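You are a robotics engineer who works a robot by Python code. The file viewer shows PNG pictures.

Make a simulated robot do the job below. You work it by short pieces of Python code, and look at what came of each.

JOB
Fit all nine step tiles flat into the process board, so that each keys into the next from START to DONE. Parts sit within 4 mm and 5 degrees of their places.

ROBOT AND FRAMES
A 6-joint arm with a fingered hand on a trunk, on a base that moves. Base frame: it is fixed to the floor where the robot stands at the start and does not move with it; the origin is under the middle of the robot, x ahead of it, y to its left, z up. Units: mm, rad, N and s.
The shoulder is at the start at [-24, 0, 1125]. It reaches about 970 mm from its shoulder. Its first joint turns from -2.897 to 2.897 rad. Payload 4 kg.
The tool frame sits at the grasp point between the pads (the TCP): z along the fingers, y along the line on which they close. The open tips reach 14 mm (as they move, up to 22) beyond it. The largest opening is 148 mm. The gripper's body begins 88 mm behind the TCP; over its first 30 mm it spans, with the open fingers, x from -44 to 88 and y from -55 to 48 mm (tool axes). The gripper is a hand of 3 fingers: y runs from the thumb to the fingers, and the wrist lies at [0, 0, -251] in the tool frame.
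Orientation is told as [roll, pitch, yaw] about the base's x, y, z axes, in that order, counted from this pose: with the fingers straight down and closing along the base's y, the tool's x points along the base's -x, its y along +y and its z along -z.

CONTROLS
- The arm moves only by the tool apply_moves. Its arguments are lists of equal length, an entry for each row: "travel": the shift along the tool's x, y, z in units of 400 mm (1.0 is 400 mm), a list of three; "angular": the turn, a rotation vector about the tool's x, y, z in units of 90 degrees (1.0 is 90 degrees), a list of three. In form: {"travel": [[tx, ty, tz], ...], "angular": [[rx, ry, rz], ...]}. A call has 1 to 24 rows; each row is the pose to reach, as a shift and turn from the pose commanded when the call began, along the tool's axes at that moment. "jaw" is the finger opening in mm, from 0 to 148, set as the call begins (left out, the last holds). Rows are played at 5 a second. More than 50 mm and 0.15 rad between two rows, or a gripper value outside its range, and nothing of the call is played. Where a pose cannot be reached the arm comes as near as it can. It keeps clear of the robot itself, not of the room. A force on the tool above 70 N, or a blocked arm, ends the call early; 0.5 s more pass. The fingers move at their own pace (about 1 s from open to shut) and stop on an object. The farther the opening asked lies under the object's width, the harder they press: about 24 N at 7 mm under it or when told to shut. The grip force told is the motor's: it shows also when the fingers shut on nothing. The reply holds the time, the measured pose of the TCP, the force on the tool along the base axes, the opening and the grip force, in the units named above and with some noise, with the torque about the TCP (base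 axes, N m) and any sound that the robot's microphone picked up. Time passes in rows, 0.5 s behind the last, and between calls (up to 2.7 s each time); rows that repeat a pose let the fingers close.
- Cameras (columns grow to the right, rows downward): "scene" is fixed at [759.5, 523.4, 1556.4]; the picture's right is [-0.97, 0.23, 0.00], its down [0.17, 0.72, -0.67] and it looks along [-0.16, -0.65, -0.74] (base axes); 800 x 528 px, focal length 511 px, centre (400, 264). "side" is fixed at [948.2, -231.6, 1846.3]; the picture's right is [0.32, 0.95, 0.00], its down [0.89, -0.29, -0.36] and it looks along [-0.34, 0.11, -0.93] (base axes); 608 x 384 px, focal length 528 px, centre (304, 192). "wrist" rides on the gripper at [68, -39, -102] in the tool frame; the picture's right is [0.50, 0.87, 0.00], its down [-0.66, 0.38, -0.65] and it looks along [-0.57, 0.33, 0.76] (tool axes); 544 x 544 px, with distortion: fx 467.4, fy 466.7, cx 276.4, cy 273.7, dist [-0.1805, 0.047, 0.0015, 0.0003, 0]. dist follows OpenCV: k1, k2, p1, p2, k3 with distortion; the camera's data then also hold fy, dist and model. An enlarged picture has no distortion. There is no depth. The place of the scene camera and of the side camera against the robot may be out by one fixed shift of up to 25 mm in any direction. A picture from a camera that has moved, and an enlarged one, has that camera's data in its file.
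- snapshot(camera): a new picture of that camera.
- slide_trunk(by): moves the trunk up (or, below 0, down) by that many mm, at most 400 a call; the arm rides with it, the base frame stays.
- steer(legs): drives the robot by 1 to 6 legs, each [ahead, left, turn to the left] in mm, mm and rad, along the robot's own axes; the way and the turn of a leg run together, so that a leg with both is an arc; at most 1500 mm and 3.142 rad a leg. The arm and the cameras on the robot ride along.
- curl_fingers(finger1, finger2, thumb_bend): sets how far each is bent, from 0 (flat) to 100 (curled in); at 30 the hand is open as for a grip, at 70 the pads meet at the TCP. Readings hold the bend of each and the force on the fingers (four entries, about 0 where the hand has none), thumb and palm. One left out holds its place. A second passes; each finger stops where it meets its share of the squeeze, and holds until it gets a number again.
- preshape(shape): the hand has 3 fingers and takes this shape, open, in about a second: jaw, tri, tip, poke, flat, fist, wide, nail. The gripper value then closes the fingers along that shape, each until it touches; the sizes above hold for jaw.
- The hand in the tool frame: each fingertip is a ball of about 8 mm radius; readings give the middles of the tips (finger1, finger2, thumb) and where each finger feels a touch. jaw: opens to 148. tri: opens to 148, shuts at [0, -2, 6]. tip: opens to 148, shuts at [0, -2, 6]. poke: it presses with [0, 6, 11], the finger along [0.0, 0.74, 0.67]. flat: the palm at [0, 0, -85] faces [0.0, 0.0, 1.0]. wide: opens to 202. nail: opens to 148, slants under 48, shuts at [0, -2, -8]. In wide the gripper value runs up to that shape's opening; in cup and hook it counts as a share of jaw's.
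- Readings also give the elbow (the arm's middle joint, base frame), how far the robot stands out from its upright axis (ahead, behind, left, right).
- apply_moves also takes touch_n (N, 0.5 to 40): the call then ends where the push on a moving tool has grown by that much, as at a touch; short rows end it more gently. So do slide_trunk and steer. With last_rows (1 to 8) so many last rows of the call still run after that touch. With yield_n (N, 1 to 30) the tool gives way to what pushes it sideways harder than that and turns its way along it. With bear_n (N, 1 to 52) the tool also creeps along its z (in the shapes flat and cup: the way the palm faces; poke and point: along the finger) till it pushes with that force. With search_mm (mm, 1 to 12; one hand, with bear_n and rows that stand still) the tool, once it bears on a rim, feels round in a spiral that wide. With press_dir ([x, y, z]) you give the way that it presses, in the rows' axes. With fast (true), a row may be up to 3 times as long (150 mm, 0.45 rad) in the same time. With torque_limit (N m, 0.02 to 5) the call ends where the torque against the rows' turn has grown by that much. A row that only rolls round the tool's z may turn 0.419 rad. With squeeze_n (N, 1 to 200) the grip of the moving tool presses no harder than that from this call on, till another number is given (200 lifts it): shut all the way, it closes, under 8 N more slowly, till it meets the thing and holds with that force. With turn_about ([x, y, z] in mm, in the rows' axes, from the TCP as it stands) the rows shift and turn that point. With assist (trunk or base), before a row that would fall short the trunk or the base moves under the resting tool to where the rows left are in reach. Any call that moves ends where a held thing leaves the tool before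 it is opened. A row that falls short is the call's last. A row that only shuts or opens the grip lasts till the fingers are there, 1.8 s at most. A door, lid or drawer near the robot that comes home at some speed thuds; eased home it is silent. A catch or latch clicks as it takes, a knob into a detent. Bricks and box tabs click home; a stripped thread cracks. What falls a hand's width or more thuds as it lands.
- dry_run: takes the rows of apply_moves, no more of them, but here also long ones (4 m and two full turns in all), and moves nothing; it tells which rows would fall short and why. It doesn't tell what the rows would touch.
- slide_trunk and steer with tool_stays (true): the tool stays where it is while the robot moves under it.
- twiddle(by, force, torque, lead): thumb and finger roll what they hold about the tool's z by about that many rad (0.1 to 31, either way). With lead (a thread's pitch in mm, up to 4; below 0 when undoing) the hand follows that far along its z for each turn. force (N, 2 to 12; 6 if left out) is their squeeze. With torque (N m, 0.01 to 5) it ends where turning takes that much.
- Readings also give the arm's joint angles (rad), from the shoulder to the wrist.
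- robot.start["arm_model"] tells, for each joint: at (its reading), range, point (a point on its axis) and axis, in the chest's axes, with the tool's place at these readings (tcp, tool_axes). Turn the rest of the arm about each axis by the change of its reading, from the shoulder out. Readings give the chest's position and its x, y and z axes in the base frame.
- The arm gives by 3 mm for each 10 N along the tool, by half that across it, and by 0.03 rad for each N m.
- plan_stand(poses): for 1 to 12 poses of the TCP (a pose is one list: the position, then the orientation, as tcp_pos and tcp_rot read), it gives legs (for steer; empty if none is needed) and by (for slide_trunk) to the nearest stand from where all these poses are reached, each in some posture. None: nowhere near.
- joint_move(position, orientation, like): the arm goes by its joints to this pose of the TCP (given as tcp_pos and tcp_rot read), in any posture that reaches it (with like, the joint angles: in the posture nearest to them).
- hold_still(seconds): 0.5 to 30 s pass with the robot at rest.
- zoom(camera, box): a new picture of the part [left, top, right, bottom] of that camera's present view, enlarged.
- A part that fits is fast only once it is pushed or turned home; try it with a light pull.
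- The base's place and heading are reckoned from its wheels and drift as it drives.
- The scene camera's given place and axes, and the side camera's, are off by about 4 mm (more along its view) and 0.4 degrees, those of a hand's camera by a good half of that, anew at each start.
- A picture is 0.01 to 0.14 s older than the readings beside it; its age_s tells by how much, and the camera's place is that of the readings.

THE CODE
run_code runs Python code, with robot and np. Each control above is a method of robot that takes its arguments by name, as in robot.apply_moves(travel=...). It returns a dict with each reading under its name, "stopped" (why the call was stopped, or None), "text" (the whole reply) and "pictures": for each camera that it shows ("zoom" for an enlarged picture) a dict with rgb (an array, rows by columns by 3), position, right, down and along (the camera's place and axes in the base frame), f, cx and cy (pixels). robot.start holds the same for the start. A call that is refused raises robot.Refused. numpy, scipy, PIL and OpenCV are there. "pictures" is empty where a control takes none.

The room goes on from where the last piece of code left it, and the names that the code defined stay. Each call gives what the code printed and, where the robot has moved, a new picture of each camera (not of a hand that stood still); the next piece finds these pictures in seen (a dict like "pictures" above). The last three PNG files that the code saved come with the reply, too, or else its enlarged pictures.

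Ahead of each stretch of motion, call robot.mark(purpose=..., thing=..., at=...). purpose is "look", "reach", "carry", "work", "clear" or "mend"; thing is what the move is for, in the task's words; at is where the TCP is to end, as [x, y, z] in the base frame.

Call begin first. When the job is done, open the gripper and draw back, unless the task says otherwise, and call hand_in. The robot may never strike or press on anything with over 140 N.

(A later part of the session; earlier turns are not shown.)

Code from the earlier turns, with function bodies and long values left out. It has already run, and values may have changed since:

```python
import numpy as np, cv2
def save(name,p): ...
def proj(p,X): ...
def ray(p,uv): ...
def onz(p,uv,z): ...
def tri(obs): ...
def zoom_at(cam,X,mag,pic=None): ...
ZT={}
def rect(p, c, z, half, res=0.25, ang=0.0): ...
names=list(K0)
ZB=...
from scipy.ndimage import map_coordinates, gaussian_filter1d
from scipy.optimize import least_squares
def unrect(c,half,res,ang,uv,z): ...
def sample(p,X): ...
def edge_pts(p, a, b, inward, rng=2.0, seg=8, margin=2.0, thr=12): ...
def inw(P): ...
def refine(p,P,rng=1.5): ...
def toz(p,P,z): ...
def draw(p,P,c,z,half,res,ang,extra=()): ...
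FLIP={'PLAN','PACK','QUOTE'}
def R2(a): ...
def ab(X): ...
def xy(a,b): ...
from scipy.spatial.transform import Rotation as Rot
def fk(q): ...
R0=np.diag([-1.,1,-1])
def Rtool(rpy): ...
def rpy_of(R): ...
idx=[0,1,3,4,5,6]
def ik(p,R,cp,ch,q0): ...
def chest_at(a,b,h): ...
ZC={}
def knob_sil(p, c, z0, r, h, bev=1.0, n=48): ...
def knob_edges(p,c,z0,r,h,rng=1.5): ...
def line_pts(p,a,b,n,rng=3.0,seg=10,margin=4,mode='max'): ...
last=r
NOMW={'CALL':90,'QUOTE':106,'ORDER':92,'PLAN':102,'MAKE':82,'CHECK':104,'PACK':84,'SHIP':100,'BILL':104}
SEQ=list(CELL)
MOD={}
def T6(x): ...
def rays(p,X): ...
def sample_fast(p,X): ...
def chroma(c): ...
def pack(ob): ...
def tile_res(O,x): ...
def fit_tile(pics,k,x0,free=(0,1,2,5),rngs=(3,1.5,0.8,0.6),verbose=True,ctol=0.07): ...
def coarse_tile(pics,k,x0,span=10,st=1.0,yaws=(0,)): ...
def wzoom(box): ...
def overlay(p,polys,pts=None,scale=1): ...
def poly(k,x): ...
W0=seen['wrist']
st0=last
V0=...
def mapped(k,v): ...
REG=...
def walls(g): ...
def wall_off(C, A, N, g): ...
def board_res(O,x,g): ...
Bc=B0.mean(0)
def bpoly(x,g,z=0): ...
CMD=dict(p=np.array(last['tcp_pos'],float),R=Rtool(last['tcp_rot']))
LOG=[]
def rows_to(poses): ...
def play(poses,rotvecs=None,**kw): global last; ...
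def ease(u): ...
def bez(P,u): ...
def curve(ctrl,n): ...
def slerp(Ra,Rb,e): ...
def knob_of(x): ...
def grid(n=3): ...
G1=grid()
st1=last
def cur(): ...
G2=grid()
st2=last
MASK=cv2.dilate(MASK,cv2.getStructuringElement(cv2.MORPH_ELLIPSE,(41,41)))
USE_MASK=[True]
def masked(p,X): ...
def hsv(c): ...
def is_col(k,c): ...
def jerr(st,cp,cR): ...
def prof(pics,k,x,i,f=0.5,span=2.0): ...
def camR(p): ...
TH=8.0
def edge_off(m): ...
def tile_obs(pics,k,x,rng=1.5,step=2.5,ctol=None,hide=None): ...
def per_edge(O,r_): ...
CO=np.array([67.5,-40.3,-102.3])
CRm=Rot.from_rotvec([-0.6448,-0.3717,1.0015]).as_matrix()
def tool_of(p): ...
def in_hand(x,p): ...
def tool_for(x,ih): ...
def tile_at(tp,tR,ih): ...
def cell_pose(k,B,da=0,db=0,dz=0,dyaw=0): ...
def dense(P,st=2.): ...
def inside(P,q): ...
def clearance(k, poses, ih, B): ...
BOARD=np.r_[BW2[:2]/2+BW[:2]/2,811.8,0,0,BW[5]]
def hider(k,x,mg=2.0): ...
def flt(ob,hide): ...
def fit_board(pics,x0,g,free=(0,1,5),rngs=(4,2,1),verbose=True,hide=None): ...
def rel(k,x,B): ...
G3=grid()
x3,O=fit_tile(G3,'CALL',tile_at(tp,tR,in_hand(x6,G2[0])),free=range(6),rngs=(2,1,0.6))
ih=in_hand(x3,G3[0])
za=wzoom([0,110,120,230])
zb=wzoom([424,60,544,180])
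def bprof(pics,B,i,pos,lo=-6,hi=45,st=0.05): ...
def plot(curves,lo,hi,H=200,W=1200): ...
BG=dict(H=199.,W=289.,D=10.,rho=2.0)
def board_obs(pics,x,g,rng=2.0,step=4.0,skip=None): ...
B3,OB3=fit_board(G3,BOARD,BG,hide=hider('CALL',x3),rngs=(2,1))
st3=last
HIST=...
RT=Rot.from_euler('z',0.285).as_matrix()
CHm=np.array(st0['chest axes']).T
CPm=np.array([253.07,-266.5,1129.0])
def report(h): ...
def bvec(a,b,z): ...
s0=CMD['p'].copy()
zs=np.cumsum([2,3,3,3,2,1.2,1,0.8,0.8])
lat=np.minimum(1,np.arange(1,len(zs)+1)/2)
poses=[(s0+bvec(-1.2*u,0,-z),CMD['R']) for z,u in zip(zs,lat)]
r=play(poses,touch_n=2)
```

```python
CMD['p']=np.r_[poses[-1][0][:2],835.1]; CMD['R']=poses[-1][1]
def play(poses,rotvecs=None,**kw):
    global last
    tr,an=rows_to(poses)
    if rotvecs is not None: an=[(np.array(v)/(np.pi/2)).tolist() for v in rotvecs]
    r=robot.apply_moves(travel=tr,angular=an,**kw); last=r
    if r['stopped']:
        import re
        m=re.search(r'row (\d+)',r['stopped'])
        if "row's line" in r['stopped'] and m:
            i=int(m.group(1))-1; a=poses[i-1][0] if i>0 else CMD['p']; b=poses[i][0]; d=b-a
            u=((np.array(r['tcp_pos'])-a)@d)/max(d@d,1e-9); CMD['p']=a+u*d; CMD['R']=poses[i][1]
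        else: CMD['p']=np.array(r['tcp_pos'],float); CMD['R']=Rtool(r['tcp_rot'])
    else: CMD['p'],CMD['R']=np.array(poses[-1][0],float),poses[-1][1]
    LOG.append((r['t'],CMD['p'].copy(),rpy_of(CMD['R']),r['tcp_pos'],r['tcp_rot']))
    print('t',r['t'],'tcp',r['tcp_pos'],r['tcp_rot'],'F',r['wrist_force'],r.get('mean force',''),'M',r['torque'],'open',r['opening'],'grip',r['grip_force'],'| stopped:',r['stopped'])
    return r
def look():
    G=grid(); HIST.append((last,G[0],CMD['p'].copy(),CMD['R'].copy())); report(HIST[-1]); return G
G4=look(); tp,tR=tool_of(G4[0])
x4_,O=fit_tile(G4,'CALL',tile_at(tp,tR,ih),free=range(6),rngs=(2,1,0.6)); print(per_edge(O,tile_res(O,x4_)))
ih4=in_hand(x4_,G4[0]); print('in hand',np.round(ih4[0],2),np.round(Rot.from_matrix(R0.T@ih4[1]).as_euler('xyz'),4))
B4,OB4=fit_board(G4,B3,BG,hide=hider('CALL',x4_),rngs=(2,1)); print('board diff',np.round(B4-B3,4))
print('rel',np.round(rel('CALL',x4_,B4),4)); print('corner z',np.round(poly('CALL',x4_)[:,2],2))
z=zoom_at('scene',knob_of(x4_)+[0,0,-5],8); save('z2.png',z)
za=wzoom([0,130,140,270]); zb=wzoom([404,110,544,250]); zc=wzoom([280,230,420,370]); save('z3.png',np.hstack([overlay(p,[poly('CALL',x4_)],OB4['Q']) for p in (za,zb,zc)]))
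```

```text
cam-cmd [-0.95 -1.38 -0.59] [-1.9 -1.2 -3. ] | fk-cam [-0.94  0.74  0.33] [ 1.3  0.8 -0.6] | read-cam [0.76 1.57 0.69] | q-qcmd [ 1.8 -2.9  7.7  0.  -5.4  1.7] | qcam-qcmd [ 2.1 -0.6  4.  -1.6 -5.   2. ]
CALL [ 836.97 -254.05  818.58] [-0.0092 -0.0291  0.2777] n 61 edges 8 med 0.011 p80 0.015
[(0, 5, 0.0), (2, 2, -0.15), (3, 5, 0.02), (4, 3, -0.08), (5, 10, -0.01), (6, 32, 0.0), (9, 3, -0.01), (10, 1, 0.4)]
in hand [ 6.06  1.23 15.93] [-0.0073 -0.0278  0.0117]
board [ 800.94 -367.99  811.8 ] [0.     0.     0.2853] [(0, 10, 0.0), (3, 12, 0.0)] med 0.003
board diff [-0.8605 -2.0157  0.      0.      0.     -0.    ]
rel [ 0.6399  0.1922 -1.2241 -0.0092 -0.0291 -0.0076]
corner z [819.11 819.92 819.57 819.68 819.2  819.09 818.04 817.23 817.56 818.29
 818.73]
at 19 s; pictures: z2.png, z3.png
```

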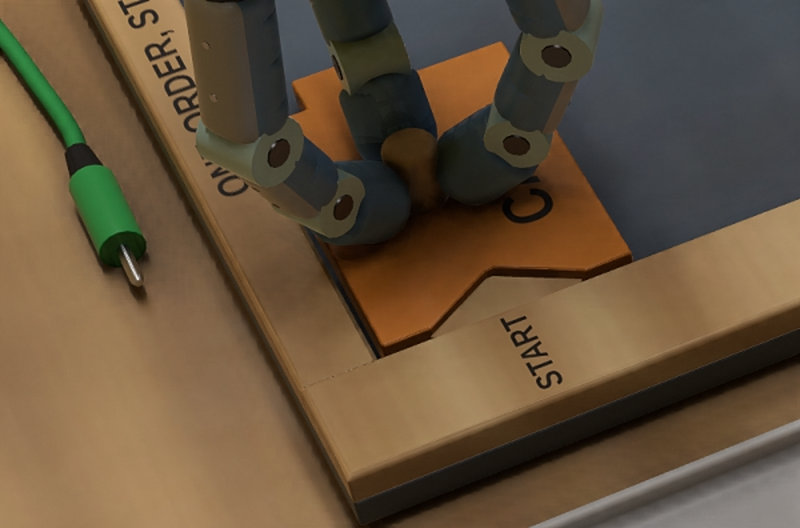

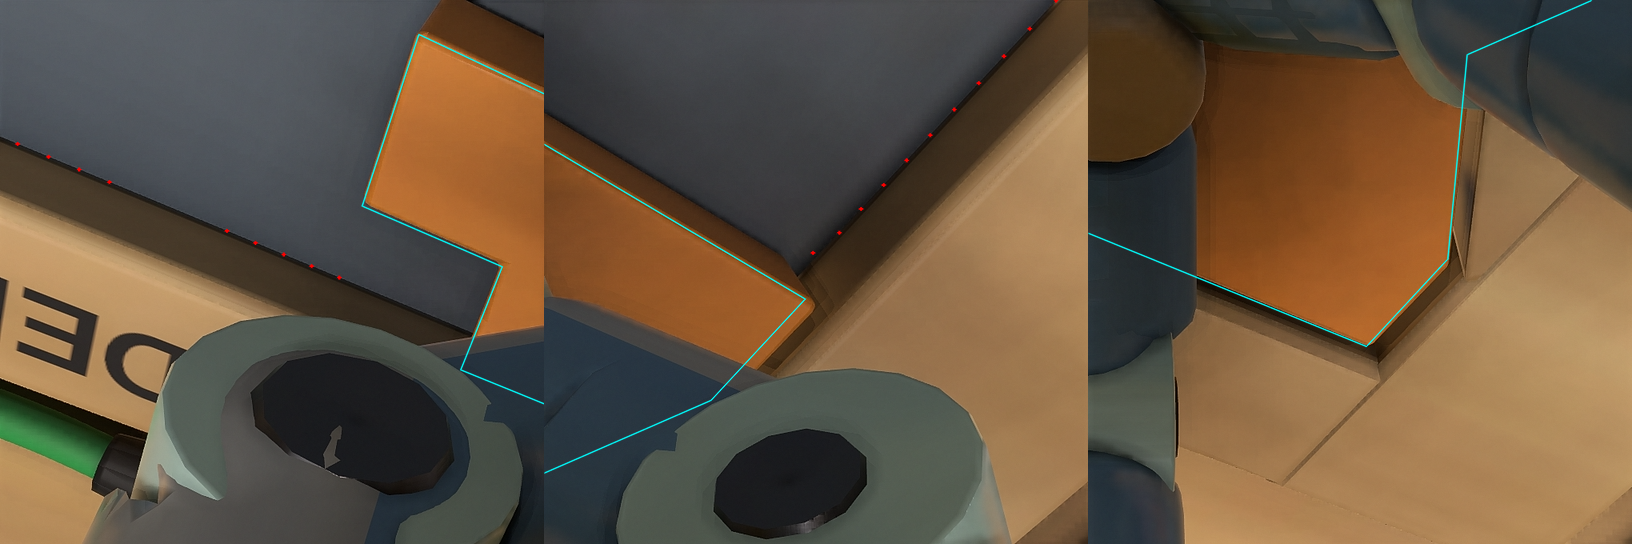

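```python
BOARD=np.array([802.6,-365.6,811.5,0,0,0.285])
def corr(p,c,wrist=None):
    q=dict(p); Rw=Rot.from_rotvec(c[3:6]).as_matrix(); M=Rw@camR(p)
    q['position']=p['position']+c[:3]; q['right'],q['down'],q['along']=M.T
    if '_f' not in p: p['_f']=np.asarray(p['rgb']).astype(np.float32)
    q['_f']=p['_f']
    if wrist is not None: q['wrist']=wrist
    return q
def moveO(O,d):
    P=dict(O); P['C']=O['C']+d[:3]; P['D']=O['D']@Rot.from_rotvec(d[3:6]).as_matrix().T; return P
def tile_res2(O,x,bias=(0,0)):
    R,t=T6(x); C=(O['C']-t)@R; vis=np.sum((C-O['A'])*O['N'],1)<0
    return tile_res(O,x)-np.where(vis,bias[0],bias[1])
def add(c,d): return np.r_[c[:3]+d[:3],(Rot.from_rotvec(d[3:6])*Rot.from_rotvec(c[3:6])).as_rotvec()]
CAM={'side':np.array([9,1,-13.,0,0,0]),'scene':np.array([9,1,-13.5,0,0,0]),'v0':np.zeros(6)}
TR={k:mapped(k,REG) for k in names}; ZTR=812.2
def bobs(pics,x,g,rng,step=4.):
    ob=board_obs(pics,x,g,rng,step); return pack(ob) if len(ob)>3 else None
BIAS={'side':np.zeros(2),'scene':np.zeros(2),'v0':np.zeros(2)}
for it,rng in enumerate([5,3,1.5,1.0]):
    OBS=[]
    for cam in CAM:
        for k in names:
            pics=[ZT[k][cam]] if cam!='v0' else V0[:2]
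            if cam=='v0' and k not in('CALL','MAKE','QUOTE','PLAN'): continue
            ob=tile_obs([corr(p,CAM[cam],False) for p in pics],k,TR[k],rng if it else 4,step=5)
            if len(ob)>5: OBS.append((cam,k,pack(ob)))
        pics=[ZC[c][cam] for c in ZC] if cam!='v0' else V0[2:]
        O=bobs([corr(p,CAM[cam],False) for p in pics],BOARD,BG,rng+(2 if it==0 else 0),6)
        if O: OBS.append((cam,'B',O))
    cams=list(CAM)
    def unp(v):
        d={c:v[6*i:6*i+6] for i,c in enumerate(cams)}; n=18
        T={k:TR[k]+np.array([v[n+3*i],v[n+3*i+1],v[n+27],0,0,v[n+3*i+2]]) for i,k in enumerate(names)}
        g=dict(BG,H=BG['H']+v[n+28],W=BG['W']+v[n+29]); b={c:v[n+30+2*i:n+32+2*i] for i,c in enumerate(cams)}
        return d,T,g,b
    def f(v,split=False):
        d,T,g,b=unp(v); out=[]
        for cam,k,O in OBS:
            P=moveO(O,d[cam]); out.append(board_res(P,BOARD,g) if k=='B' else tile_res2(P,T[k],b[cam]))
        if split: return out
        pri=[(CAM[c][3:]+d[c][3:])*5 for c in cams]+[v[48:]*0.5]
        return np.concatenate(out+pri)
    sc=np.r_[np.tile([1,1,1,.001,.001,.001],3),np.tile([1,1,.02],9),1,1,1,np.ones(6)*.3]
    s=least_squares(f,np.zeros(54),loss='cauchy' if it else 'soft_l1',f_scale=0.1*max(1,rng),x_scale=sc,max_nfev=40)
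    out=f(s.x,True); d,TR,BG,BIAS=unp(s.x); CAM={c:add(CAM[c],d[c]) for c in cams}
    print(it,np.median(abs(s.fun)),BG,TR['CALL'][2])
for c in cams: print(c,np.round(CAM[c],4),np.round(BIAS[c],2))
for (cam,k,O),r_ in zip(OBS,out): print(cam,k,len(r_),round(float(np.median(abs(r_))),3),per_edge(O,r_) if k=='B' else '')
for k in names: print(k,np.round(TR[k],3))
```

```text
0 0.05877741958669663 {'H': np.float64(199.08683104396366), 'W': np.float64(289.5083668103967), 'D': 10.0, 'rho': 2.0} 813.9734844880629
1 0.05188206298366288 {'H': np.float64(199.08567437886768), 'W': np.float64(289.49081337209657), 'D': 10.0, 'rho': 2.0} 813.9567636290755
2 0.046914190740268 {'H': np.float64(199.10825760407383), 'W': np.float64(289.422952649147), 'D': 10.0, 'rho': 2.0} 813.9135615989525
3 0.03802114756480146 {'H': np.float64(199.18837468871845), 'W': np.float64(289.55347222041286), 'D': 10.0, 'rho': 2.0} 813.9316120432416
side [11.8573  0.5972 -8.7036 -0.0001  0.0022  0.0014] [ 0.16 -0.31]
scene [11.2152 -2.4956 -7.1374  0.0062  0.0025 -0.0013] [ 0.1  -0.27]
v0 [ 1.5734 -1.4477  1.6597  0.0017  0.0053  0.0026] [ 0.08 -0.17]
side PLAN 59 0.031 
side CALL 36 0.034 
side MAKE 39 0.058 
side PACK 51 0.044 
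side CHECK 57 0.022 
side ORDER 52 0.137 
side SHIP 38 0.022 
side BILL 41 0.045 
side QUOTE 40 0.053 
side B 73 0.024 [(0, 13, -0.04), (1, 24, 0.01), (2, 36, -0.01)]
scene PLAN 62 0.058 
scene CALL 52 0.067 
scene MAKE 39 0.205 
scene PACK 47 0.037 
scene CHECK 59 0.072 
scene ORDER 50 0.166 
scene SHIP 57 0.149 
scene BILL 42 0.028 
scene QUOTE 40 0.027 
scene B 135 0.009 [(0, 35, 0.0), (1, 37, -0.0), (2, 40, -0.0), (3, 23, -0.0)]
v0 PLAN 53 0.045 
v0 CALL 71 0.028 
v0 MAKE 53 0.085 
v0 QUOTE 61 0.051 
v0 B 83 0.017 [(0, 49, 0.01), (2, 11, 0.05), (3, 23, 0.0)]
PLAN [ 636.349 -112.279  813.932    0.       0.      -2.803]
CALL [730.719 -84.666 813.932   0.      0.      0.338]
MAKE [825.09  -57.081 813.932   0.      0.      0.322]
PACK [597.964  18.571 813.932   0.      0.     -2.891]
CHECK [692.32   46.274 813.932   0.      0.      0.234]
ORDER [559.455 149.411 813.932   0.      0.      0.218]
SHIP [654.095 177.107 813.932   0.      0.      0.356]
BILL [747.993 204.624 813.932   0.      0.      0.25 ]
QUOTE [786.529  73.789 813.932   0.      0.     -2.925]
at 19 s; pictures: none, as the robot has not moved
```

```python
GROW=0.0
def offset_poly(L,offs):
    P=np.c_[L,np.zeros(len(L))]; N=np.array(inw(P))[:,:2]; out=[]
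    for i in range(len(L)):
        A=np.array([N[i-1],N[i]]); b=np.array([N[i-1]@L[i]-offs[i-1],N[i]@L[i]-offs[i]]); out.append(np.linalg.solve(A,b))
    return np.array(out)
MOD0={k:MOD[k].copy() for k in names}
for k in names: MOD[k]=offset_poly(MOD0[k],np.full(len(MOD0[k]),0.1))
CAM['g1']=np.zeros(6); cams=list(CAM); nc=len(cams)
for k in names: TR[k][2]=813.2
def pics_for(cam,k):
    if cam=='v0': return V0[2:] if k=='B' else (V0[:2] if k in('CALL','MAKE','QUOTE','PLAN') else [])
    if cam=='g1': return G1 if k in ('CALL','MAKE','QUOTE','PLAN') else []
    return [ZC[c][cam] for c in ZC] if k=='B' else [ZT[k][cam]]
ne={k:len(MOD[k]) for k in names}; eo=np.cumsum([0]+[ne[k] for k in names])
for it,rng in enumerate([2.5,1.2,0.9]):
    OBS=[]
    for cam in cams:
        for k in names+['B']:
            pics=[corr(p,CAM[cam],False) for p in pics_for(cam,k)]
            if not pics: continue
            if k=='B': O=bobs(pics,BOARD,BG,rng,6)
            else:
                ob=tile_obs(pics,k,TR[k],rng,step=4); O=pack(ob) if len(ob)>5 else None
            if O: OBS.append((cam,k,O))
    n=6*nc
    def unp(v):
        d={c:v[6*i:6*i+6] for i,c in enumerate(cams)}
        T={k:TR[k]+np.array([v[n+3*i],v[n+3*i+1],v[n+27],0,0,v[n+3*i+2]]) for i,k in enumerate(names)}
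        g=dict(BG,H=BG['H']+v[n+28],W=BG['W']+v[n+29]); E={k:v[n+30+eo[i]:n+30+eo[i+1]] for i,k in enumerate(names)}
        return d,T,g,E
    def f(v,split=False):
        d,T,g,E=unp(v); out=[]
        for cam,k,O in OBS:
            P=moveO(O,d[cam]); out.append(board_res(P,BOARD,g) if k=='B' else tile_res2(P,T[k])-edge_term(P,T[k])-E[k][O['I']]*edge_cos(P,T[k]))
        if split: return out
        return np.concatenate(out+[(CAM[c][3:]+d[c][3:])*5 for c in cams]+[v[n+30:]*0.25,[(g['H']+g['W']-488)*0.3]])
    def edge_term(P,x): return 0.0
    def edge_cos(P,x):
        R,t=T6(x); D=P['D']@R; m=np.sum(D*P['N'],1)/D[:,2]; return 1/np.sqrt(1+m*m)
    sc=np.r_[np.tile([1,1,1,.001,.001,.001],nc),np.tile([1,1,.02],9),1,1,1,np.ones(eo[-1])*.3]
    s=least_squares(f,np.zeros(len(sc)),loss='cauchy',f_scale=0.12*max(1,rng),x_scale=sc,max_nfev=25)
    out=f(s.x,True); d,TR,BG,E=unp(s.x); CAM={c:add(CAM[c],d[c]) for c in cams}
    for k in names: MOD[k]=offset_poly(MOD[k],E[k])
    print(it,np.median(abs(s.fun)),BG,TR['CALL'][2])
for c in cams: print(c,np.round(CAM[c],4))
print([(cam,k,round(float(np.median(abs(r_))),3)) for (cam,k,O),r_ in zip(OBS,out)])
for k in SEQ: print(k,np.round(TR[k][[0,1,5]],3),np.round(MOD[k],1).tolist())
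```

```text
0 0.041107403425465046 {'H': np.float64(198.84715129457874), 'W': np.float64(289.0364015105871), 'D': 10.0, 'rho': 2.0} 813.6043548887498
1 0.03436712595808028 {'H': np.float64(198.8544292943172), 'W': np.float64(288.975307899043), 'D': 10.0, 'rho': 2.0} 813.6196822545236
2 0.03272415984355592 {'H': np.float64(198.86108371434332), 'W': np.float64(288.994192078626), 'D': 10.0, 'rho': 2.0} 813.6210225576816
side [ 12.5194   1.2449 -10.4982  -0.0008   0.0031   0.0016]
scene [11.3364 -4.1828 -8.4509  0.0063  0.0026 -0.0012]
v0 [ 1.6019 -1.3575  1.0019  0.0016  0.0048  0.0023]
g1 [ 0.6348 -1.5854  1.5753  0.0015  0.0041  0.0025]
[('side', 'PLAN', 0.037), ('side', 'CALL', 0.146), ('side', 'MAKE', 0.124), ('side', 'PACK', 0.03), ('side', 'CHECK', 0.022), ('side', 'ORDER', 0.046), ('side', 'SHIP', 0.032), ('side', 'BILL', 0.05), ('side', 'QUOTE', 0.038), ('side', 'B', 0.047), ('scene', 'PLAN', 0.055), ('scene', 'CALL', 0.12), ('scene', 'MAKE', 0.189), ('scene', 'PACK', 0.027), ('scene', 'CHECK', 0.033), ('scene', 'ORDER', 0.053), ('scene', 'SHIP', 0.044), ('scene', 'BILL', 0.038), ('scene', 'QUOTE', 0.038), ('scene', 'B', 0.012), ('v0', 'PLAN', 0.04), ('v0', 'CALL', 0.027), ('v0', 'MAKE', 0.041), ('v0', 'QUOTE', 0.035), ('v0', 'B', 0.012), ('g1', 'CALL', 0.025), ('g1', 'MAKE', 0.032), ('g1', 'QUOTE', 0.021)]
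CALL [730.897 -85.118   0.339] [[32.6, 44.6], [32.6, -44.5], [20.4, -44.5], [20.4, -56.5], [3.4, -56.5], [3.4, -44.5], [-32.6, -44.5], [-32.6, 44.7], [-21.3, 44.7], [0.1, 31.7], [20.1, 44.6]]
QUOTE [786.722  73.093  -2.925] [[-32.5, -52.5], [-32.5, 52.5], [2.5, 52.5], [2.5, 40.4], [21.6, 40.4], [21.6, 52.5], [32.5, 52.5], [32.5, -52.6], [0.7, -52.6], [-11.0, -65.0], [-23.0, -52.5]]
ORDER [559.664 148.405   0.216] [[32.9, 45.4], [32.9, -45.4], [-32.4, -45.4], [-32.4, -28.9], [-44.4, -21.1], [-44.4, -7.3], [-32.3, 2.6], [-32.3, 45.3], [-23.2, 45.3], [-10.7, 32.3], [1.8, 45.4]]
PLAN [ 636.759 -112.674   -2.803] [[-32.4, -50.5], [-32.4, 50.5], [-6.1, 50.5], [-12.9, 62.5], [13.0, 62.5], [6.3, 50.5], [32.5, 50.5], [32.5, -2.8], [20.7, -12.0], [20.7, -26.5], [32.5, -35.2], [32.5, -50.5]]
MAKE [825.077 -57.601   0.321] [[32.7, 40.7], [32.7, -40.4], [7.9, -40.4], [14.8, -28.4], [-15.1, -28.4], [-8.2, -40.4], [-32.5, -40.4], [-32.5, 40.5], [-1.2, 40.5], [10.7, 52.9], [23.8, 40.7]]
CHECK [692.594  45.602   0.234] [[32.5, 51.4], [32.5, -51.6], [24.1, -51.6], [10.8, -38.4], [-2.4, -51.5], [-32.5, -51.5], [-32.5, 7.6], [-44.5, 7.6], [-44.5, 28.4], [-32.5, 28.4], [-32.5, 51.4]]
PACK [598.091  17.742  -2.891] [[-32.8, -41.5], [-32.8, 41.4], [32.5, 41.4], [32.5, 19.7], [20.4, 19.7], [20.4, -3.7], [32.5, -3.7], [32.5, -41.6], [8.0, -41.6], [-1.0, -53.3], [-14.6, -53.3], [-24.2, -41.5]]
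SHIP [654.296 176.238   0.356] [[32.3, 49.2], [32.3, -49.4], [19.3, -49.4], [19.3, -61.1], [-15.5, -61.1], [-15.5, -49.4], [-32.3, -49.4], [-32.3, 49.3], [-24.8, 49.3], [-15.4, 37.7], [-0.1, 37.7], [8.2, 49.2]]
BILL [748.341 203.589   0.25 ] [[32.5, 51.4], [32.5, -51.3], [-32.6, -51.3], [-32.6, 51.4], [-16.8, 51.4], [-16.8, 39.4], [21.0, 39.4], [21.0, 51.4]]
at 19 s; pictures: none, as the robot has not moved
```

```python
for k in names:
    L=MOD[k]; hw=NOMW[k]/2-0.5
    for c,v in ((0,32.5),(1,hw)):
        m=abs(abs(L[:,c])-v)<0.5; L[m,c]=np.sign(L[m,c])*v
BG.update(H=198.9,W=289.0)
MASK=cv2.erode(MASK,cv2.getStructuringElement(cv2.MORPH_ELLIPSE,(21,21)))
_,tR1=tool_of(G1[0]); WC=np.r_[np.array([1.1,-1.5,1.3])@tR1,np.array([0.0015,0.0044,0.0024])@tR1]   # wrist camera's fixed error, tool axes
def wprior(p): tR=tool_of(p)[1]; return np.r_[tR@WC[:3],tR@WC[3:]]
def ctool(p,c): return tool_of(corr(p,c))
def hand_hider(tp,tR):
    segs=[]
    for an in (30,150,270):
        d=np.array([np.cos(np.radians(an)),np.sin(np.radians(an)),0]); pts=[d*12+[0,0,4],d*32+[0,0,-14],d*48+[0,0,-42],d*38+[0,0,-105]]
        for a,b in zip(pts[:-1],pts[1:]): segs+=[(q,14.) for q in np.linspace(a,b,5)]
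    segs+=[(np.array([0,0,z]),58.) for z in (-120,-160,-200,-250)]
    Cc=np.array([tp+tR@s[0] for s in segs]); rr=np.array([s[1] for s in segs])
    def h(p,M):
        if p.get('wrist',True): return np.zeros(len(M),bool)
        D=rays(p,M); V=Cc-p['position']; return (np.linalg.norm(np.cross(V[None],D[:,None]),axis=2)<rr[None]).any(1)
    return h
def any_hide(*hs):
    hs=[h for h in hs if h is not None]
    def h(p,M):
        out=np.zeros(len(M),bool)
        for g in hs: out|=g(p,M)
        return out
    return h
def placed_pose(k,B,l): return cell_pose(k,B,da=l[0],db=l[1],dyaw=l[2])
PL={}   # placed tiles: (da,db,dyaw) off the nominal cell
def fixed_views(X,mags=(6,)):
    V={}
    for cam in ('scene','side'):
        V[cam]=[zoom_at(cam,np.array(q)-CAM[cam][:3],6) for q in X]
    return V
def estimate(G,V,held=None,xh=None,rngs=(2.5,1.2,0.7),flat=False,pl_sig=0.5,verbose=True,use_mask=True):
    global BOARD
    USE_MASK[0]=use_mask
    cw=wprior(G[0]) if G else np.zeros(6); cw0=cw.copy(); B=BOARD.copy(); pl={k:np.array(v,float) for k,v in PL.items()}; keys=list(pl)
    xh=None if held is None else np.array(xh,float)
    for it,rng in enumerate(rngs):
        hh=hand_hider(*ctool(G[0],cw)) if G else hand_hider(*cur()); ht=hider(held,xh,1.5) if held else None; OBS=[]
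        sets=[(c,[corr(p,CAM[c],False) for p in V[c]]) for c in V]+([('w',[corr(p,cw,True) for p in G])] if G else [])
        for cam,pics in sets:
            st=2.5 if cam=='w' else 3.5
            if held:
                ob=tile_obs(pics,held,xh,rng,step=st,hide=hh)
                if len(ob)>2: OBS.append((cam,'H',pack(ob)))
            for k in keys:
                ob=tile_obs(pics,k,placed_pose(k,B,pl[k]),rng if cam=='w' else min(rng,1.2),step=st+1,hide=any_hide(hh,ht))
                if len(ob)>2: OBS.append((cam,k,pack(ob)))
            ob=board_obs(pics,B,BG,rng,step=4)
            if ob:
                ob=flt(ob,any_hide(hh,ht,*[hider(k,placed_pose(k,B,pl[k]),2.5) for k in keys]))
                if len(ob)>2: OBS.append((cam,'B',pack(ob)))
        def unp(v):
            Bn=B+np.array([v[12],v[13],0,0,0,v[14]])
            return v[:6],(None if held is None else xh+v[6:12]),Bn,{k:pl[k]+v[15+3*i:18+3*i] for i,k in enumerate(keys)}
        def f(v,split=False):
            d,x,Bn,pn=unp(v); out=[]
            for cam,k,O in OBS:
                P=moveO(O,d) if cam=='w' else O
                r_=board_res(P,Bn,BG) if k=='B' else tile_res(P,x if k=='H' else placed_pose(k,Bn,pn[k]))
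                out.append(r_)
            if split: return out
            fs=0.12*max(1,rng)
            rr=np.concatenate([r_*(1 if o[0]=='w' else 0.7) for r_,o in zip(out,OBS)]); rr=np.sign(rr)*fs*np.sqrt(np.log1p((rr/fs)**2))
            e=add(cw,d)-cw0; pri=[e[:3]*0.25/0.8,e[3:]*0.25/0.002,v[6:12]*np.array([.01,.01,.01,1,1,1]),(Bn-BOARD)[[0,1,5]]*np.array([0.3,0.3,60])]
            pri+=[(pn[k]-PL[k])*0.25/pl_sig*np.array([1,1,60]) for k in keys]
            if held and flat: pri.append(np.array([x[2]-B[2]-TH,x[3]*50,x[4]*50])*3)
            return np.concatenate([rr]+pri)
        sc=np.r_[1,1,1,.005,.005,.005,1,1,1,.02,.02,.02,1,1,.005,np.tile([1,1,.02],len(keys))]
        s=least_squares(f,np.zeros(len(sc)),x_scale=sc,max_nfev=25)
        out=f(s.x,True); d,xh,B,pl=unp(s.x); cw=add(cw,d)
    USE_MASK[0]=True
    cov=np.linalg.pinv(s.jac.T@s.jac)*0.2**2; sd=np.sqrt(np.diag(cov))
    if verbose:
        print(' obs',[(c,k,len(r_),round(float(np.median(abs(r_))),2)) for (c,k,O),r_ in zip(OBS,out)])
        print(' cam dev',np.round((cw-cw0)[:3]@RT,2),np.round((cw-cw0)[3:]@RT*1e3,1),'board moved',np.round((B-BOARD)[:3]@RT,2)[:2],round((B-BOARD)[5],4))
        if held: print(' ',held,'rel',np.round(rel(held,xh,B),3),'sd',np.round(sd[6:12],3))
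        for k in keys: print('  placed',k,np.round(pl[k],3))
    return dict(cw=cw,x=xh,B=B,pl=pl,OBS=OBS,G=G,V=V,held=held)
def show(E,name='z1.png'):
    polys=([poly(E['held'],E['x'])] if E['held'] else [])+[poly(k,placed_pose(k,E['B'],l)) for k,l in E['pl'].items()]
    pts=lambda c:np.vstack([O['Q'] for cam,k,O in E['OBS'] if cam==c]+[np.zeros((0,3))])
    a=overlay(corr(wzoom([0,0,544,544]),E['cw']),[],pts('w'),1.5)
    b=overlay(corr(E['V']['scene'][0],CAM['scene']),[],pts('scene')); im=np.zeros((816,816+800,3),np.uint8); im[:,:816]=a; im[:528,816:]=b
    c=overlay(corr(E['V']['side'][0],CAM['side']),[],pts('side'),0.75); im[528:528+c.shape[0],816:816+c.shape[1]]=c
    save(name,im)
def views_for(k):
    c=cell_pose(k,BOARD)[:3]; V=fixed_views([c]); V['scene']+=[zoom_at('scene',BOARD[:3]+bvec(a,b,0)-CAM['scene'][:3],6) for a,b in ((-75,110),(-75,-110))]; return V
import time; t0=time.time()
V4=views_for('CALL')
E4=estimate(G4,V4,'CALL',x4_+[1.5,0,1.3,0,0,0]); print(time.time()-t0); show(E4)
print('corner z',np.round(poly('CALL',E4['x'])[:,2]-819.5,2))
```

```text
obs [('scene', 'H', 66, 0.04), ('scene', 'B', 161, 0.01), ('w', 'H', 63, 0.02), ('w', 'B', 15, 0.01)]
 cam dev [0.64 1.43 0.62] [ 0.8 -0.5  1.1] board moved [0.07 0.06] 0.0002
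  CALL rel [-1.59  -1.436  2.243 -0.001 -0.005 -0.004] sd [0.056 0.129 0.105 0.002 0.004 0.001]
4.589392185211182
corner z [2.36 2.45 2.39 2.4  2.31 2.3  2.13 2.04 2.1  2.21 2.3 ]
at 19 s; pictures: z1.png
```

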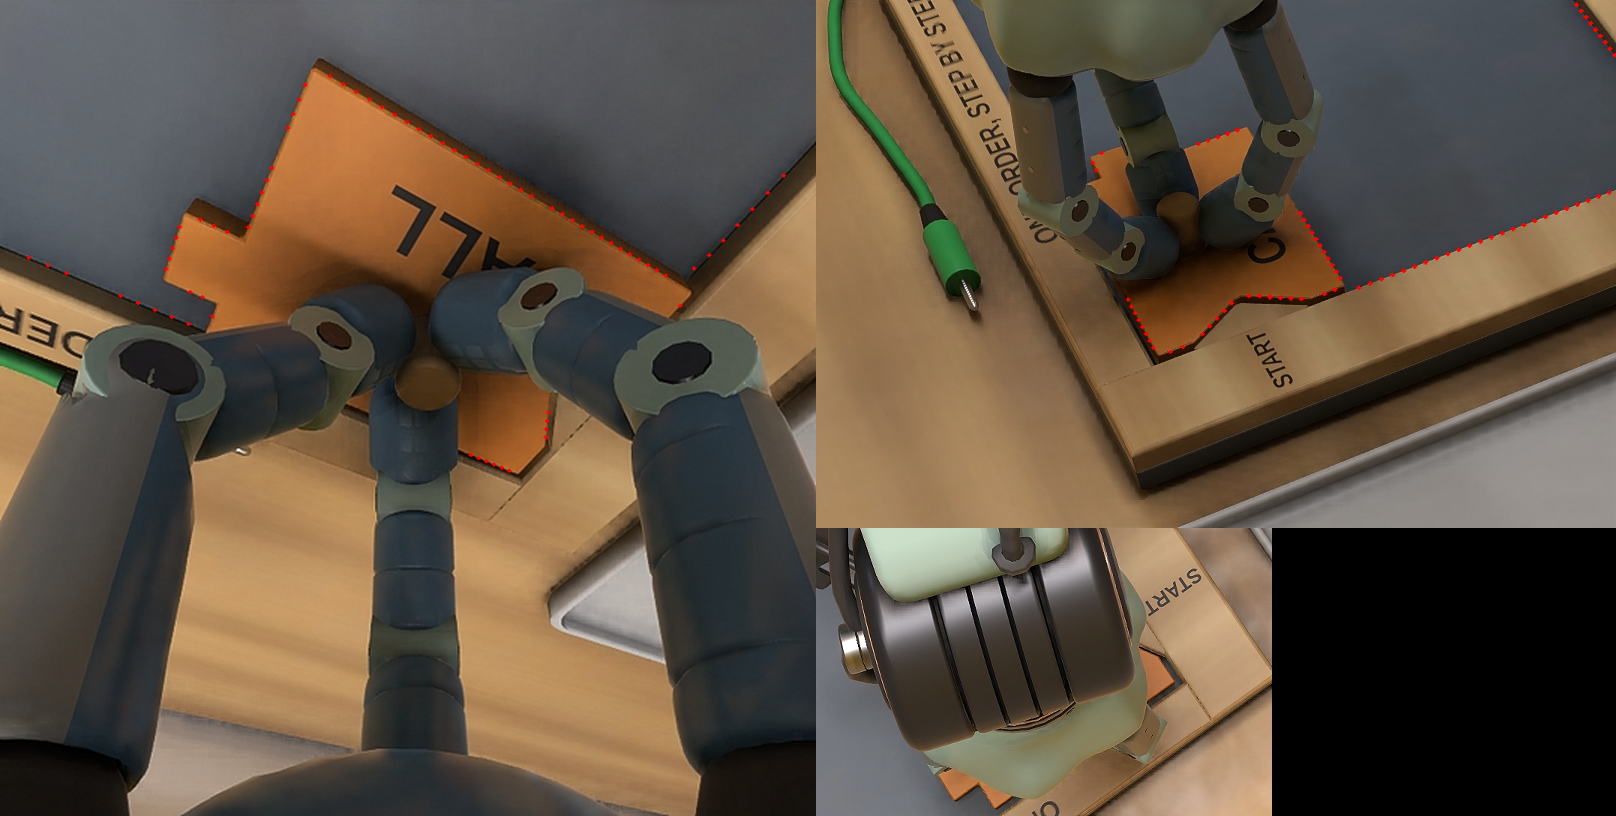

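```python
def tprof(pics,k,x,i,f,lo=-3,hi=13):
    R,t=T6(x); P=np.c_[MOD[k],np.zeros(len(MOD[k]))]; N=inw(P); a,b=P[i],P[(i+1)%len(P)]; L=np.linalg.norm(b-a); tt=(b-a)/L
    s=np.arange(lo,hi,0.04); ts=L*f+np.linspace(-1.5,1.5,20); acc=np.full((len(s),3),np.nan)
    for p in pics:
        pr=sample_fast(p,(a+ts[:,None,None]*tt-s[None,:,None]*N[i])@R.T+t).mean(0); m=~np.isnan(pr[:,0])&np.isnan(acc[:,0]); acc[m]=pr[m]
    C=(pics[0]['position']-t)@R
    return s,acc,-((C-a)@N[i]),C[2]
Gc=[corr(p,E4['cw']) for p in G4]
cs=[tprof(Gc,'CALL',E4['x'],4,0.4),tprof(Gc,'CALL',E4['x'],6,0.3),tprof([corr(ZT['CALL']['scene'],CAM['scene'])],'CALL',TR['CALL'],7,0.5),tprof([corr(p,CAM['g1']) for p in G1],'MAKE',TR['MAKE'],6,0.6),tprof([corr(p,CAM['v0']) for p in V0],'PLAN',TR['PLAN'],6,0.5)]
save('z1.png',plot(cs,-3,13))
za=wzoom([80,105,170,195]); zb=wzoom([430,140,520,230]); zc=wzoom([320,250,410,340]); save('z3.png',np.hstack([p['rgb'] for p in (za,zb,zc)]))
z=zoom_at('scene',knob_of(E4['x'])-CAM['scene'][:3]+bvec(-5,20,0),14); save('z2.png',z)
```

```text
at 19 s; pictures: z1.png, z3.png, z2.png
```

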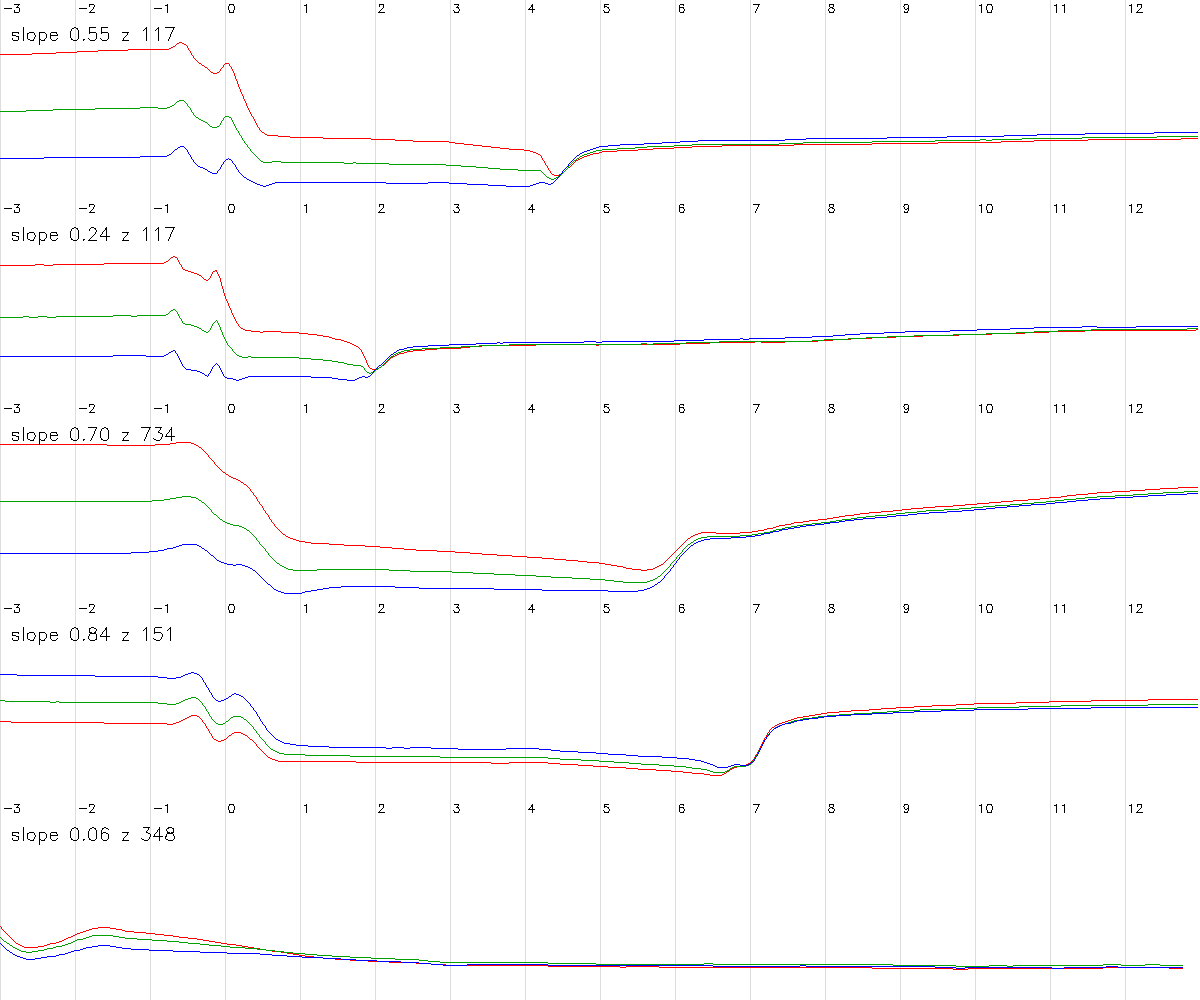

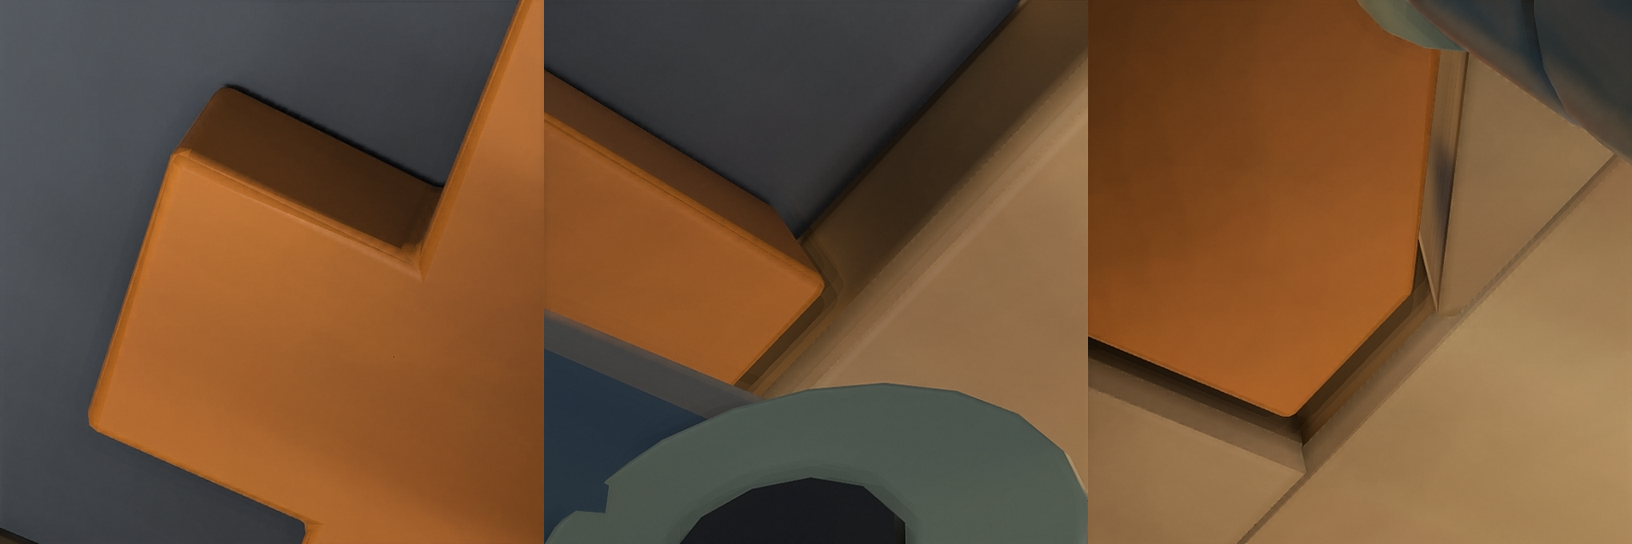

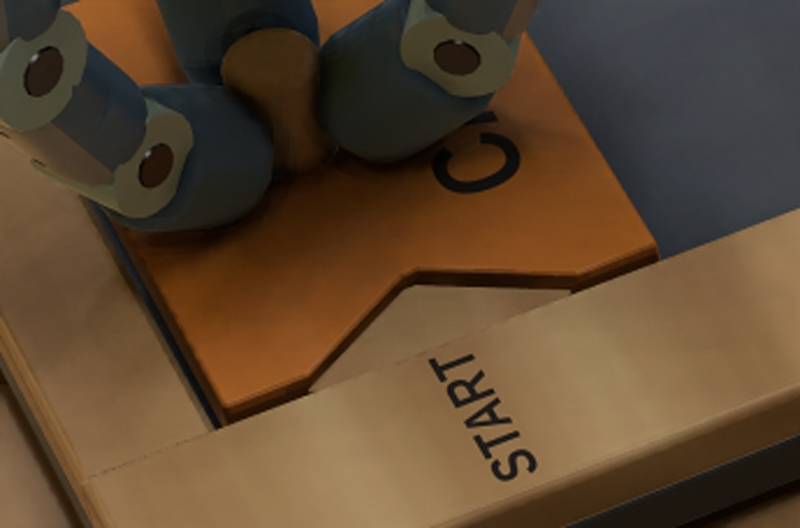

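```python
TH=10.15; THK=9.0
TRUE=[]
def truth(E):
    tp,tR=ctool(E['G'][0],E['cw']); e=np.r_[(tp-CMD['p'])@RT,Rot.from_matrix(tR@CMD['R'].T).as_rotvec()@RT*1e3]
    er=np.r_[(last['tcp_pos']-tp)@RT,Rot.from_matrix(Rtool(last['tcp_rot'])@tR.T).as_rotvec()@RT*1e3]
    TRUE.append((last['t'],CMD['p'].copy(),CMD['R'].copy(),tp,tR,last['joint angles'],E['x'])); print(' true-cmd',np.round(e,2),' read-true',np.round(er,2))
    if E['held']:
        R,t=T6(E['x']); print(' knob in tool',np.round((knob_of(E['x'])-tp)@tR,2),'tile rot in tool',np.round(Rot.from_matrix(R@tR.T@R0).as_rotvec()@RT,4))
truth(E4)
s0=CMD['p'].copy(); Rz=lambda a:Rot.from_euler('z',a).as_matrix()
robot.mark(purpose='work',thing='step tile CALL',at=(s0+bvec(1.6,1.9,0)).tolist())
r=play([(s0+bvec(1.6*u,1.9*u,0.1*u),Rz(0.004*u)@CMD['R']) for u in (0.4,0.8,1)])
G=look(); E5=estimate(G,views_for('CALL'),'CALL',E4['x']+np.r_[bvec(1.6,1.9,0),0,0,0]); truth(E5)
```

```text
true-cmd [-0.23 -1.13  1.27  1.81  1.87  0.41]  read-true [ 0.05  1.32 -1.17 -1.81 -1.86 -3.41]
 knob in tool [ 0.61  1.26 14.6 ] tile rot in tool [-0.0011 -0.0068  0.551 ]
t 19.5 tcp [842.3, -250.8, 835.7] [-0.001, 0.0, 0.275] F [-0.5, -0.2, -0.4]  M [0.02, -0.04, 0.0] open 9.0 grip 17.1 | stopped: None
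cam-cmd [-0.33  0.02 -0.18] [-0.6 -0.7  1.9] | fk-cam [-2.17 -0.67  0.23] [-0.6  0.6 -1. ] | read-cam [-2.2  -0.37  0.68] | q-qcmd [ 1.8 -4.5 10.2 -1.  -6.1 -2.1] | qcam-qcmd [-0.1 -0.7  2.3 -0.4 -2.4 -1.5]
 obs [('scene', 'H', 66, 0.05), ('scene', 'B', 161, 0.01), ('w', 'H', 64, 0.01), ('w', 'B', 16, 0.01)]
 cam dev [-0.34  0.16 -0.04] [-0.6 -0.   0.7] board moved [0.07 0.07] 0.0002
  CALL rel [-0.52   0.445  0.178 -0.001  0.     0.004] sd [0.059 0.141 0.11  0.002 0.004 0.001]
 true-cmd [-0.62 -1.16  0.92  1.68  2.94  4.97]  read-true [-1.91  0.81 -0.42 -2.68 -2.94 -2.97]
 knob in tool [ 0.73  1.33 14.3 ] tile rot in tool [ 0.0003 -0.0029  0.5677]
at 20 s; pictures: scene, wrist, side, 150_zoom.png, 151_zoom.png, 152_zoom.png
```

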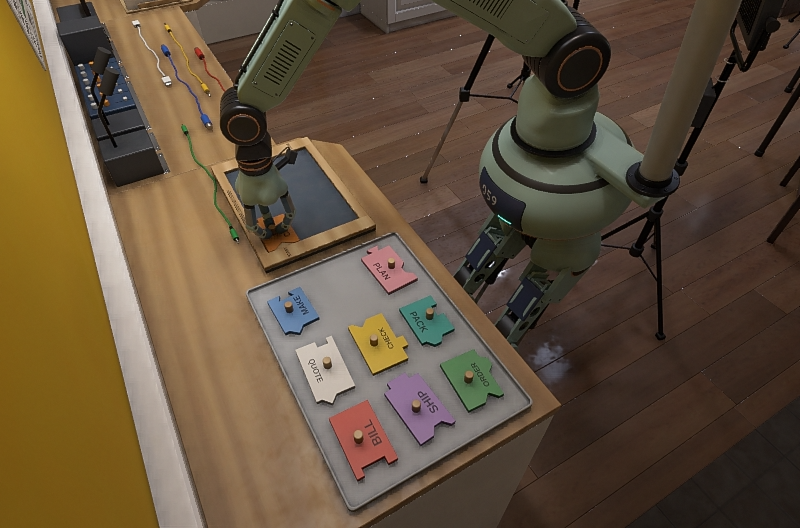

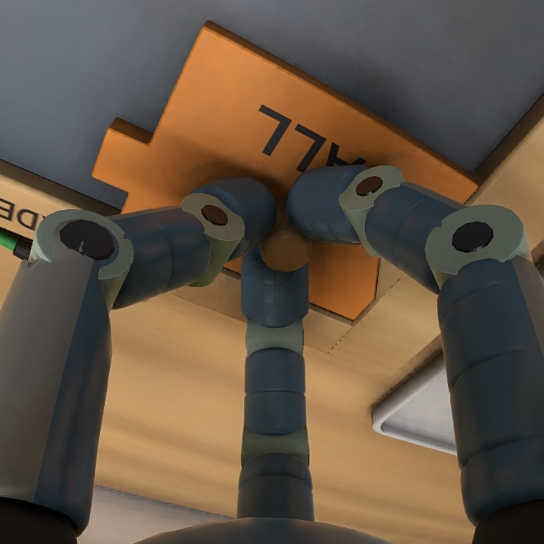

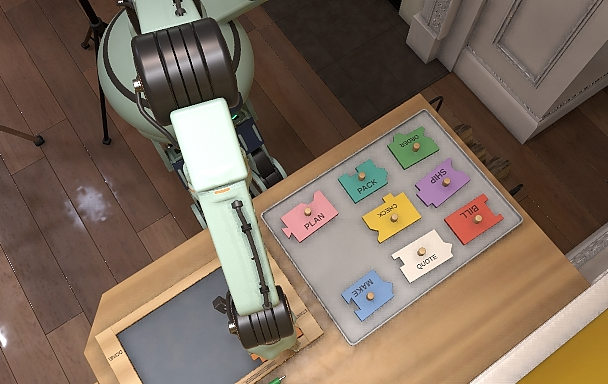

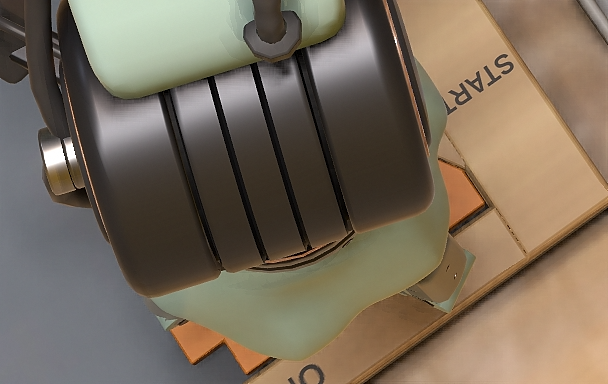

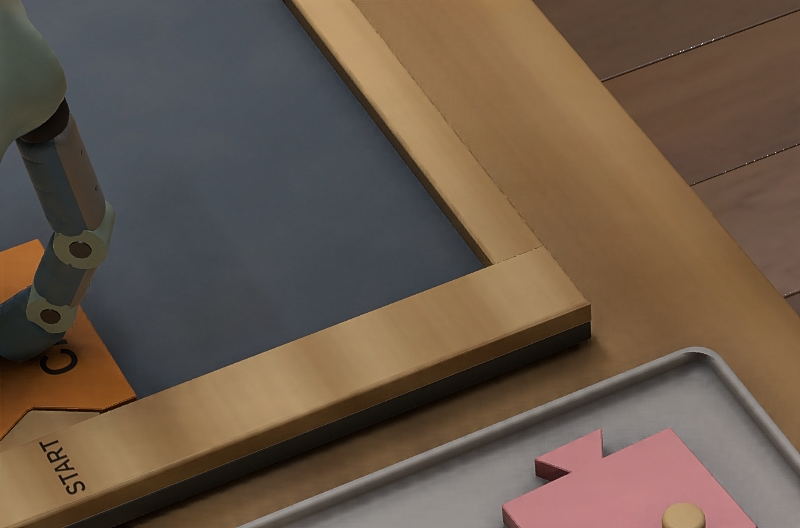

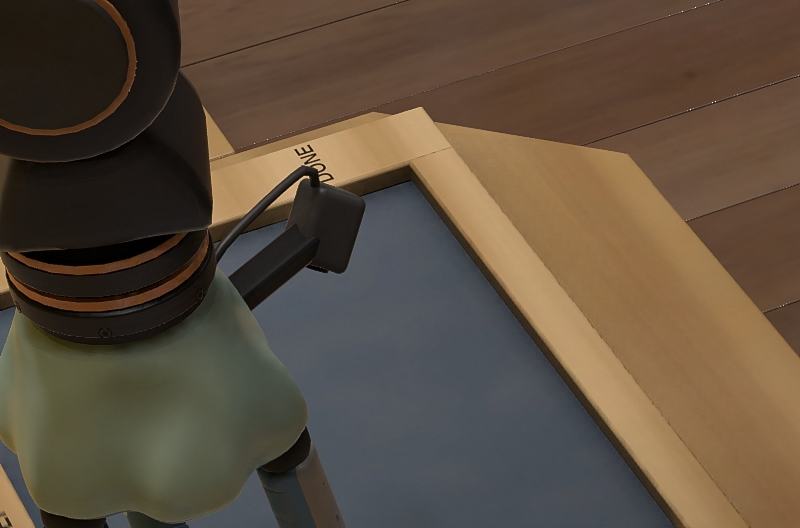

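```python
CRt=Rot.from_rotvec(WC[3:]).as_matrix()@CRm
cs=[];offs=[]
for E,tr_ in ((E4,TRUE[0]),(E5,TRUE[1])):
    pc=corr(E['G'][0],E['cw']); tR=camR(pc)@CRt.T; tp=knob_of(E['x'])-tR@np.array([-0.5,3.4,14.5]); cs.append((pc['position']-tp)@tR); offs.append(tr_[1]-tp)
COt=np.mean(cs,0); OFF=np.mean(offs,0); print(COt,OFF@RT)
def ctool(p,c): pc=corr(p,c); R=camR(pc)@CRt.T; return pc['position']-R@COt,R
def wprior(p): tR=tool_of(p)[1]; return np.r_[-OFF+tR@(COt-CO),tR@WC[3:]]
print(wprior(G4[0]),E4['cw'],E5['cw'])
def truth(E):
    tp,tR=ctool(E['G'][0],E['cw']); e=np.r_[(tp+OFF-CMD['p'])@RT,Rot.from_matrix(tR@CMD['R'].T).as_rotvec()@RT*1e3]
    TRUE.append((last['t'],CMD['p'].copy(),CMD['R'].copy(),tp,tR,last['joint angles'],E['x'])); print(' true-cmd',np.round(e,2))
    if E['held']:
        R,t=T6(E['x']); E['ih']=((t-tp)@tR,tR.T@R); print(' knob in tool',np.round((knob_of(E['x'])-tp)@tR,2),'tile axis in tool',np.round(R[:,2]@tR,4))
    E['tool']=(tp,tR)
def look(): return grid()
PL['CALL']=rel('CALL',E5['x'],E5['B'])[[0,1,5]]
GZ=16.5
def wrap(a): return (a+np.pi)%(2*np.pi)-np.pi
def yaw_of(R): return rpy_of(R)[2]
def go_pick(k,psi,first_hold=True):
    # from the released tile to around the next knob, in one flowing move
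    goal=knob_of(TR[k])+OFF+[0,0,GZ]; yw=TR[k][5]-(np.pi if k in FLIP else 0)+psi; gR=Rtool([0,0,yw])
    s0=CMD['p']; top=893.; D=np.linalg.norm(goal[:2]-s0[:2]); n=int(np.ceil((D+100)/30))+1
    X,e,L=curve([s0+[0,0,2],np.r_[s0[:2],top],np.r_[s0[:2],top],np.r_[s0[:2],top],np.r_[goal[:2],top],np.r_[goal[:2],top],np.r_[goal[:2],top],goal],n)
    hz=np.linalg.norm(X[:,:2]-s0[:2],axis=1)/D
    poses=[(s0+[0,0,0.4],CMD['R']),(s0+[0,0,2],CMD['R'])]+[(x,slerp(CMD['R'],gR,u)) for x,u in zip(X,hz)]+[(goal,gR)]
    # least distance from fingertips to any knob
    kn=[knob_of(placed_pose(j,BOARD,PL[j]) if j in PL else TR[j])+OFF for j in names]; w=99; prev=(s0,CMD['R'])
    for ps in poses:
        for u in np.linspace(0.1,1,10):
            pp=prev[0]+(ps[0]-prev[0])*u; RR=slerp(prev[1],ps[1],u)
            for an in (30,150,270):
                tip=pp+RR@np.array([26*np.cos(np.radians(an)),26*np.sin(np.radians(an)),6])
                for q in kn: w=min(w,np.hypot(max(0,np.linalg.norm(tip[:2]-q[:2])-7),max(0,tip[2]-q[2]-18))-10)
        prev=ps
    print('rows',len(poses),'least finger-knob gap',round(w,1),'max step',np.round(np.linalg.norm(np.diff([p for p,_ in poses],axis=0),axis=1).max(),1))
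    return poses,goal,w
poses,goal,w=go_pick('QUOTE',0.)
print(np.round([p for p,_ in poses],1))
```

```text
[  65.80085789  -38.68655314 -102.3744568 ] [ 1.67741044  3.19369105 -1.15281924]
[ 0.50339365 -1.53306146  1.22644004  0.00178561  0.00429761  0.00239   ] [ 1.2230558  -0.0166823   1.92321819  0.00266364  0.00400715  0.00345452] [ 0.65259493 -1.49593306  1.25538887  0.00113877  0.00410997  0.00308536]
rows 19 least finger-knob gap 7.3 max step 36.7
[[ 844.6 -249.8  835.6]
 [ 844.6 -249.8  837.2]
 [ 844.6 -249.8  846.6]
 [ 844.6 -249.4  861.9]
 [ 842.9 -241.   880. ]
 [ 838.3 -217.   887.4]
 [ 832.6 -187.7  890.1]
 [ 826.3 -155.   891.3]
 [ 819.5 -120.1  891.9]
 [ 812.5  -84.   892.1]
 [ 805.5  -48.   891.8]
 [ 798.7  -13.1  890.9]
 [ 792.4   19.6  889.2]
 [ 786.7   48.7  885.3]
 [ 782.5   70.6  873.7]
 [ 781.6   75.1  853.7]
 [ 781.6   75.3  838.4]
 [ 781.6   75.3  829. ]
 [ 781.6   75.3  829. ]]
at 20 s; pictures: none, as the robot has not moved
```

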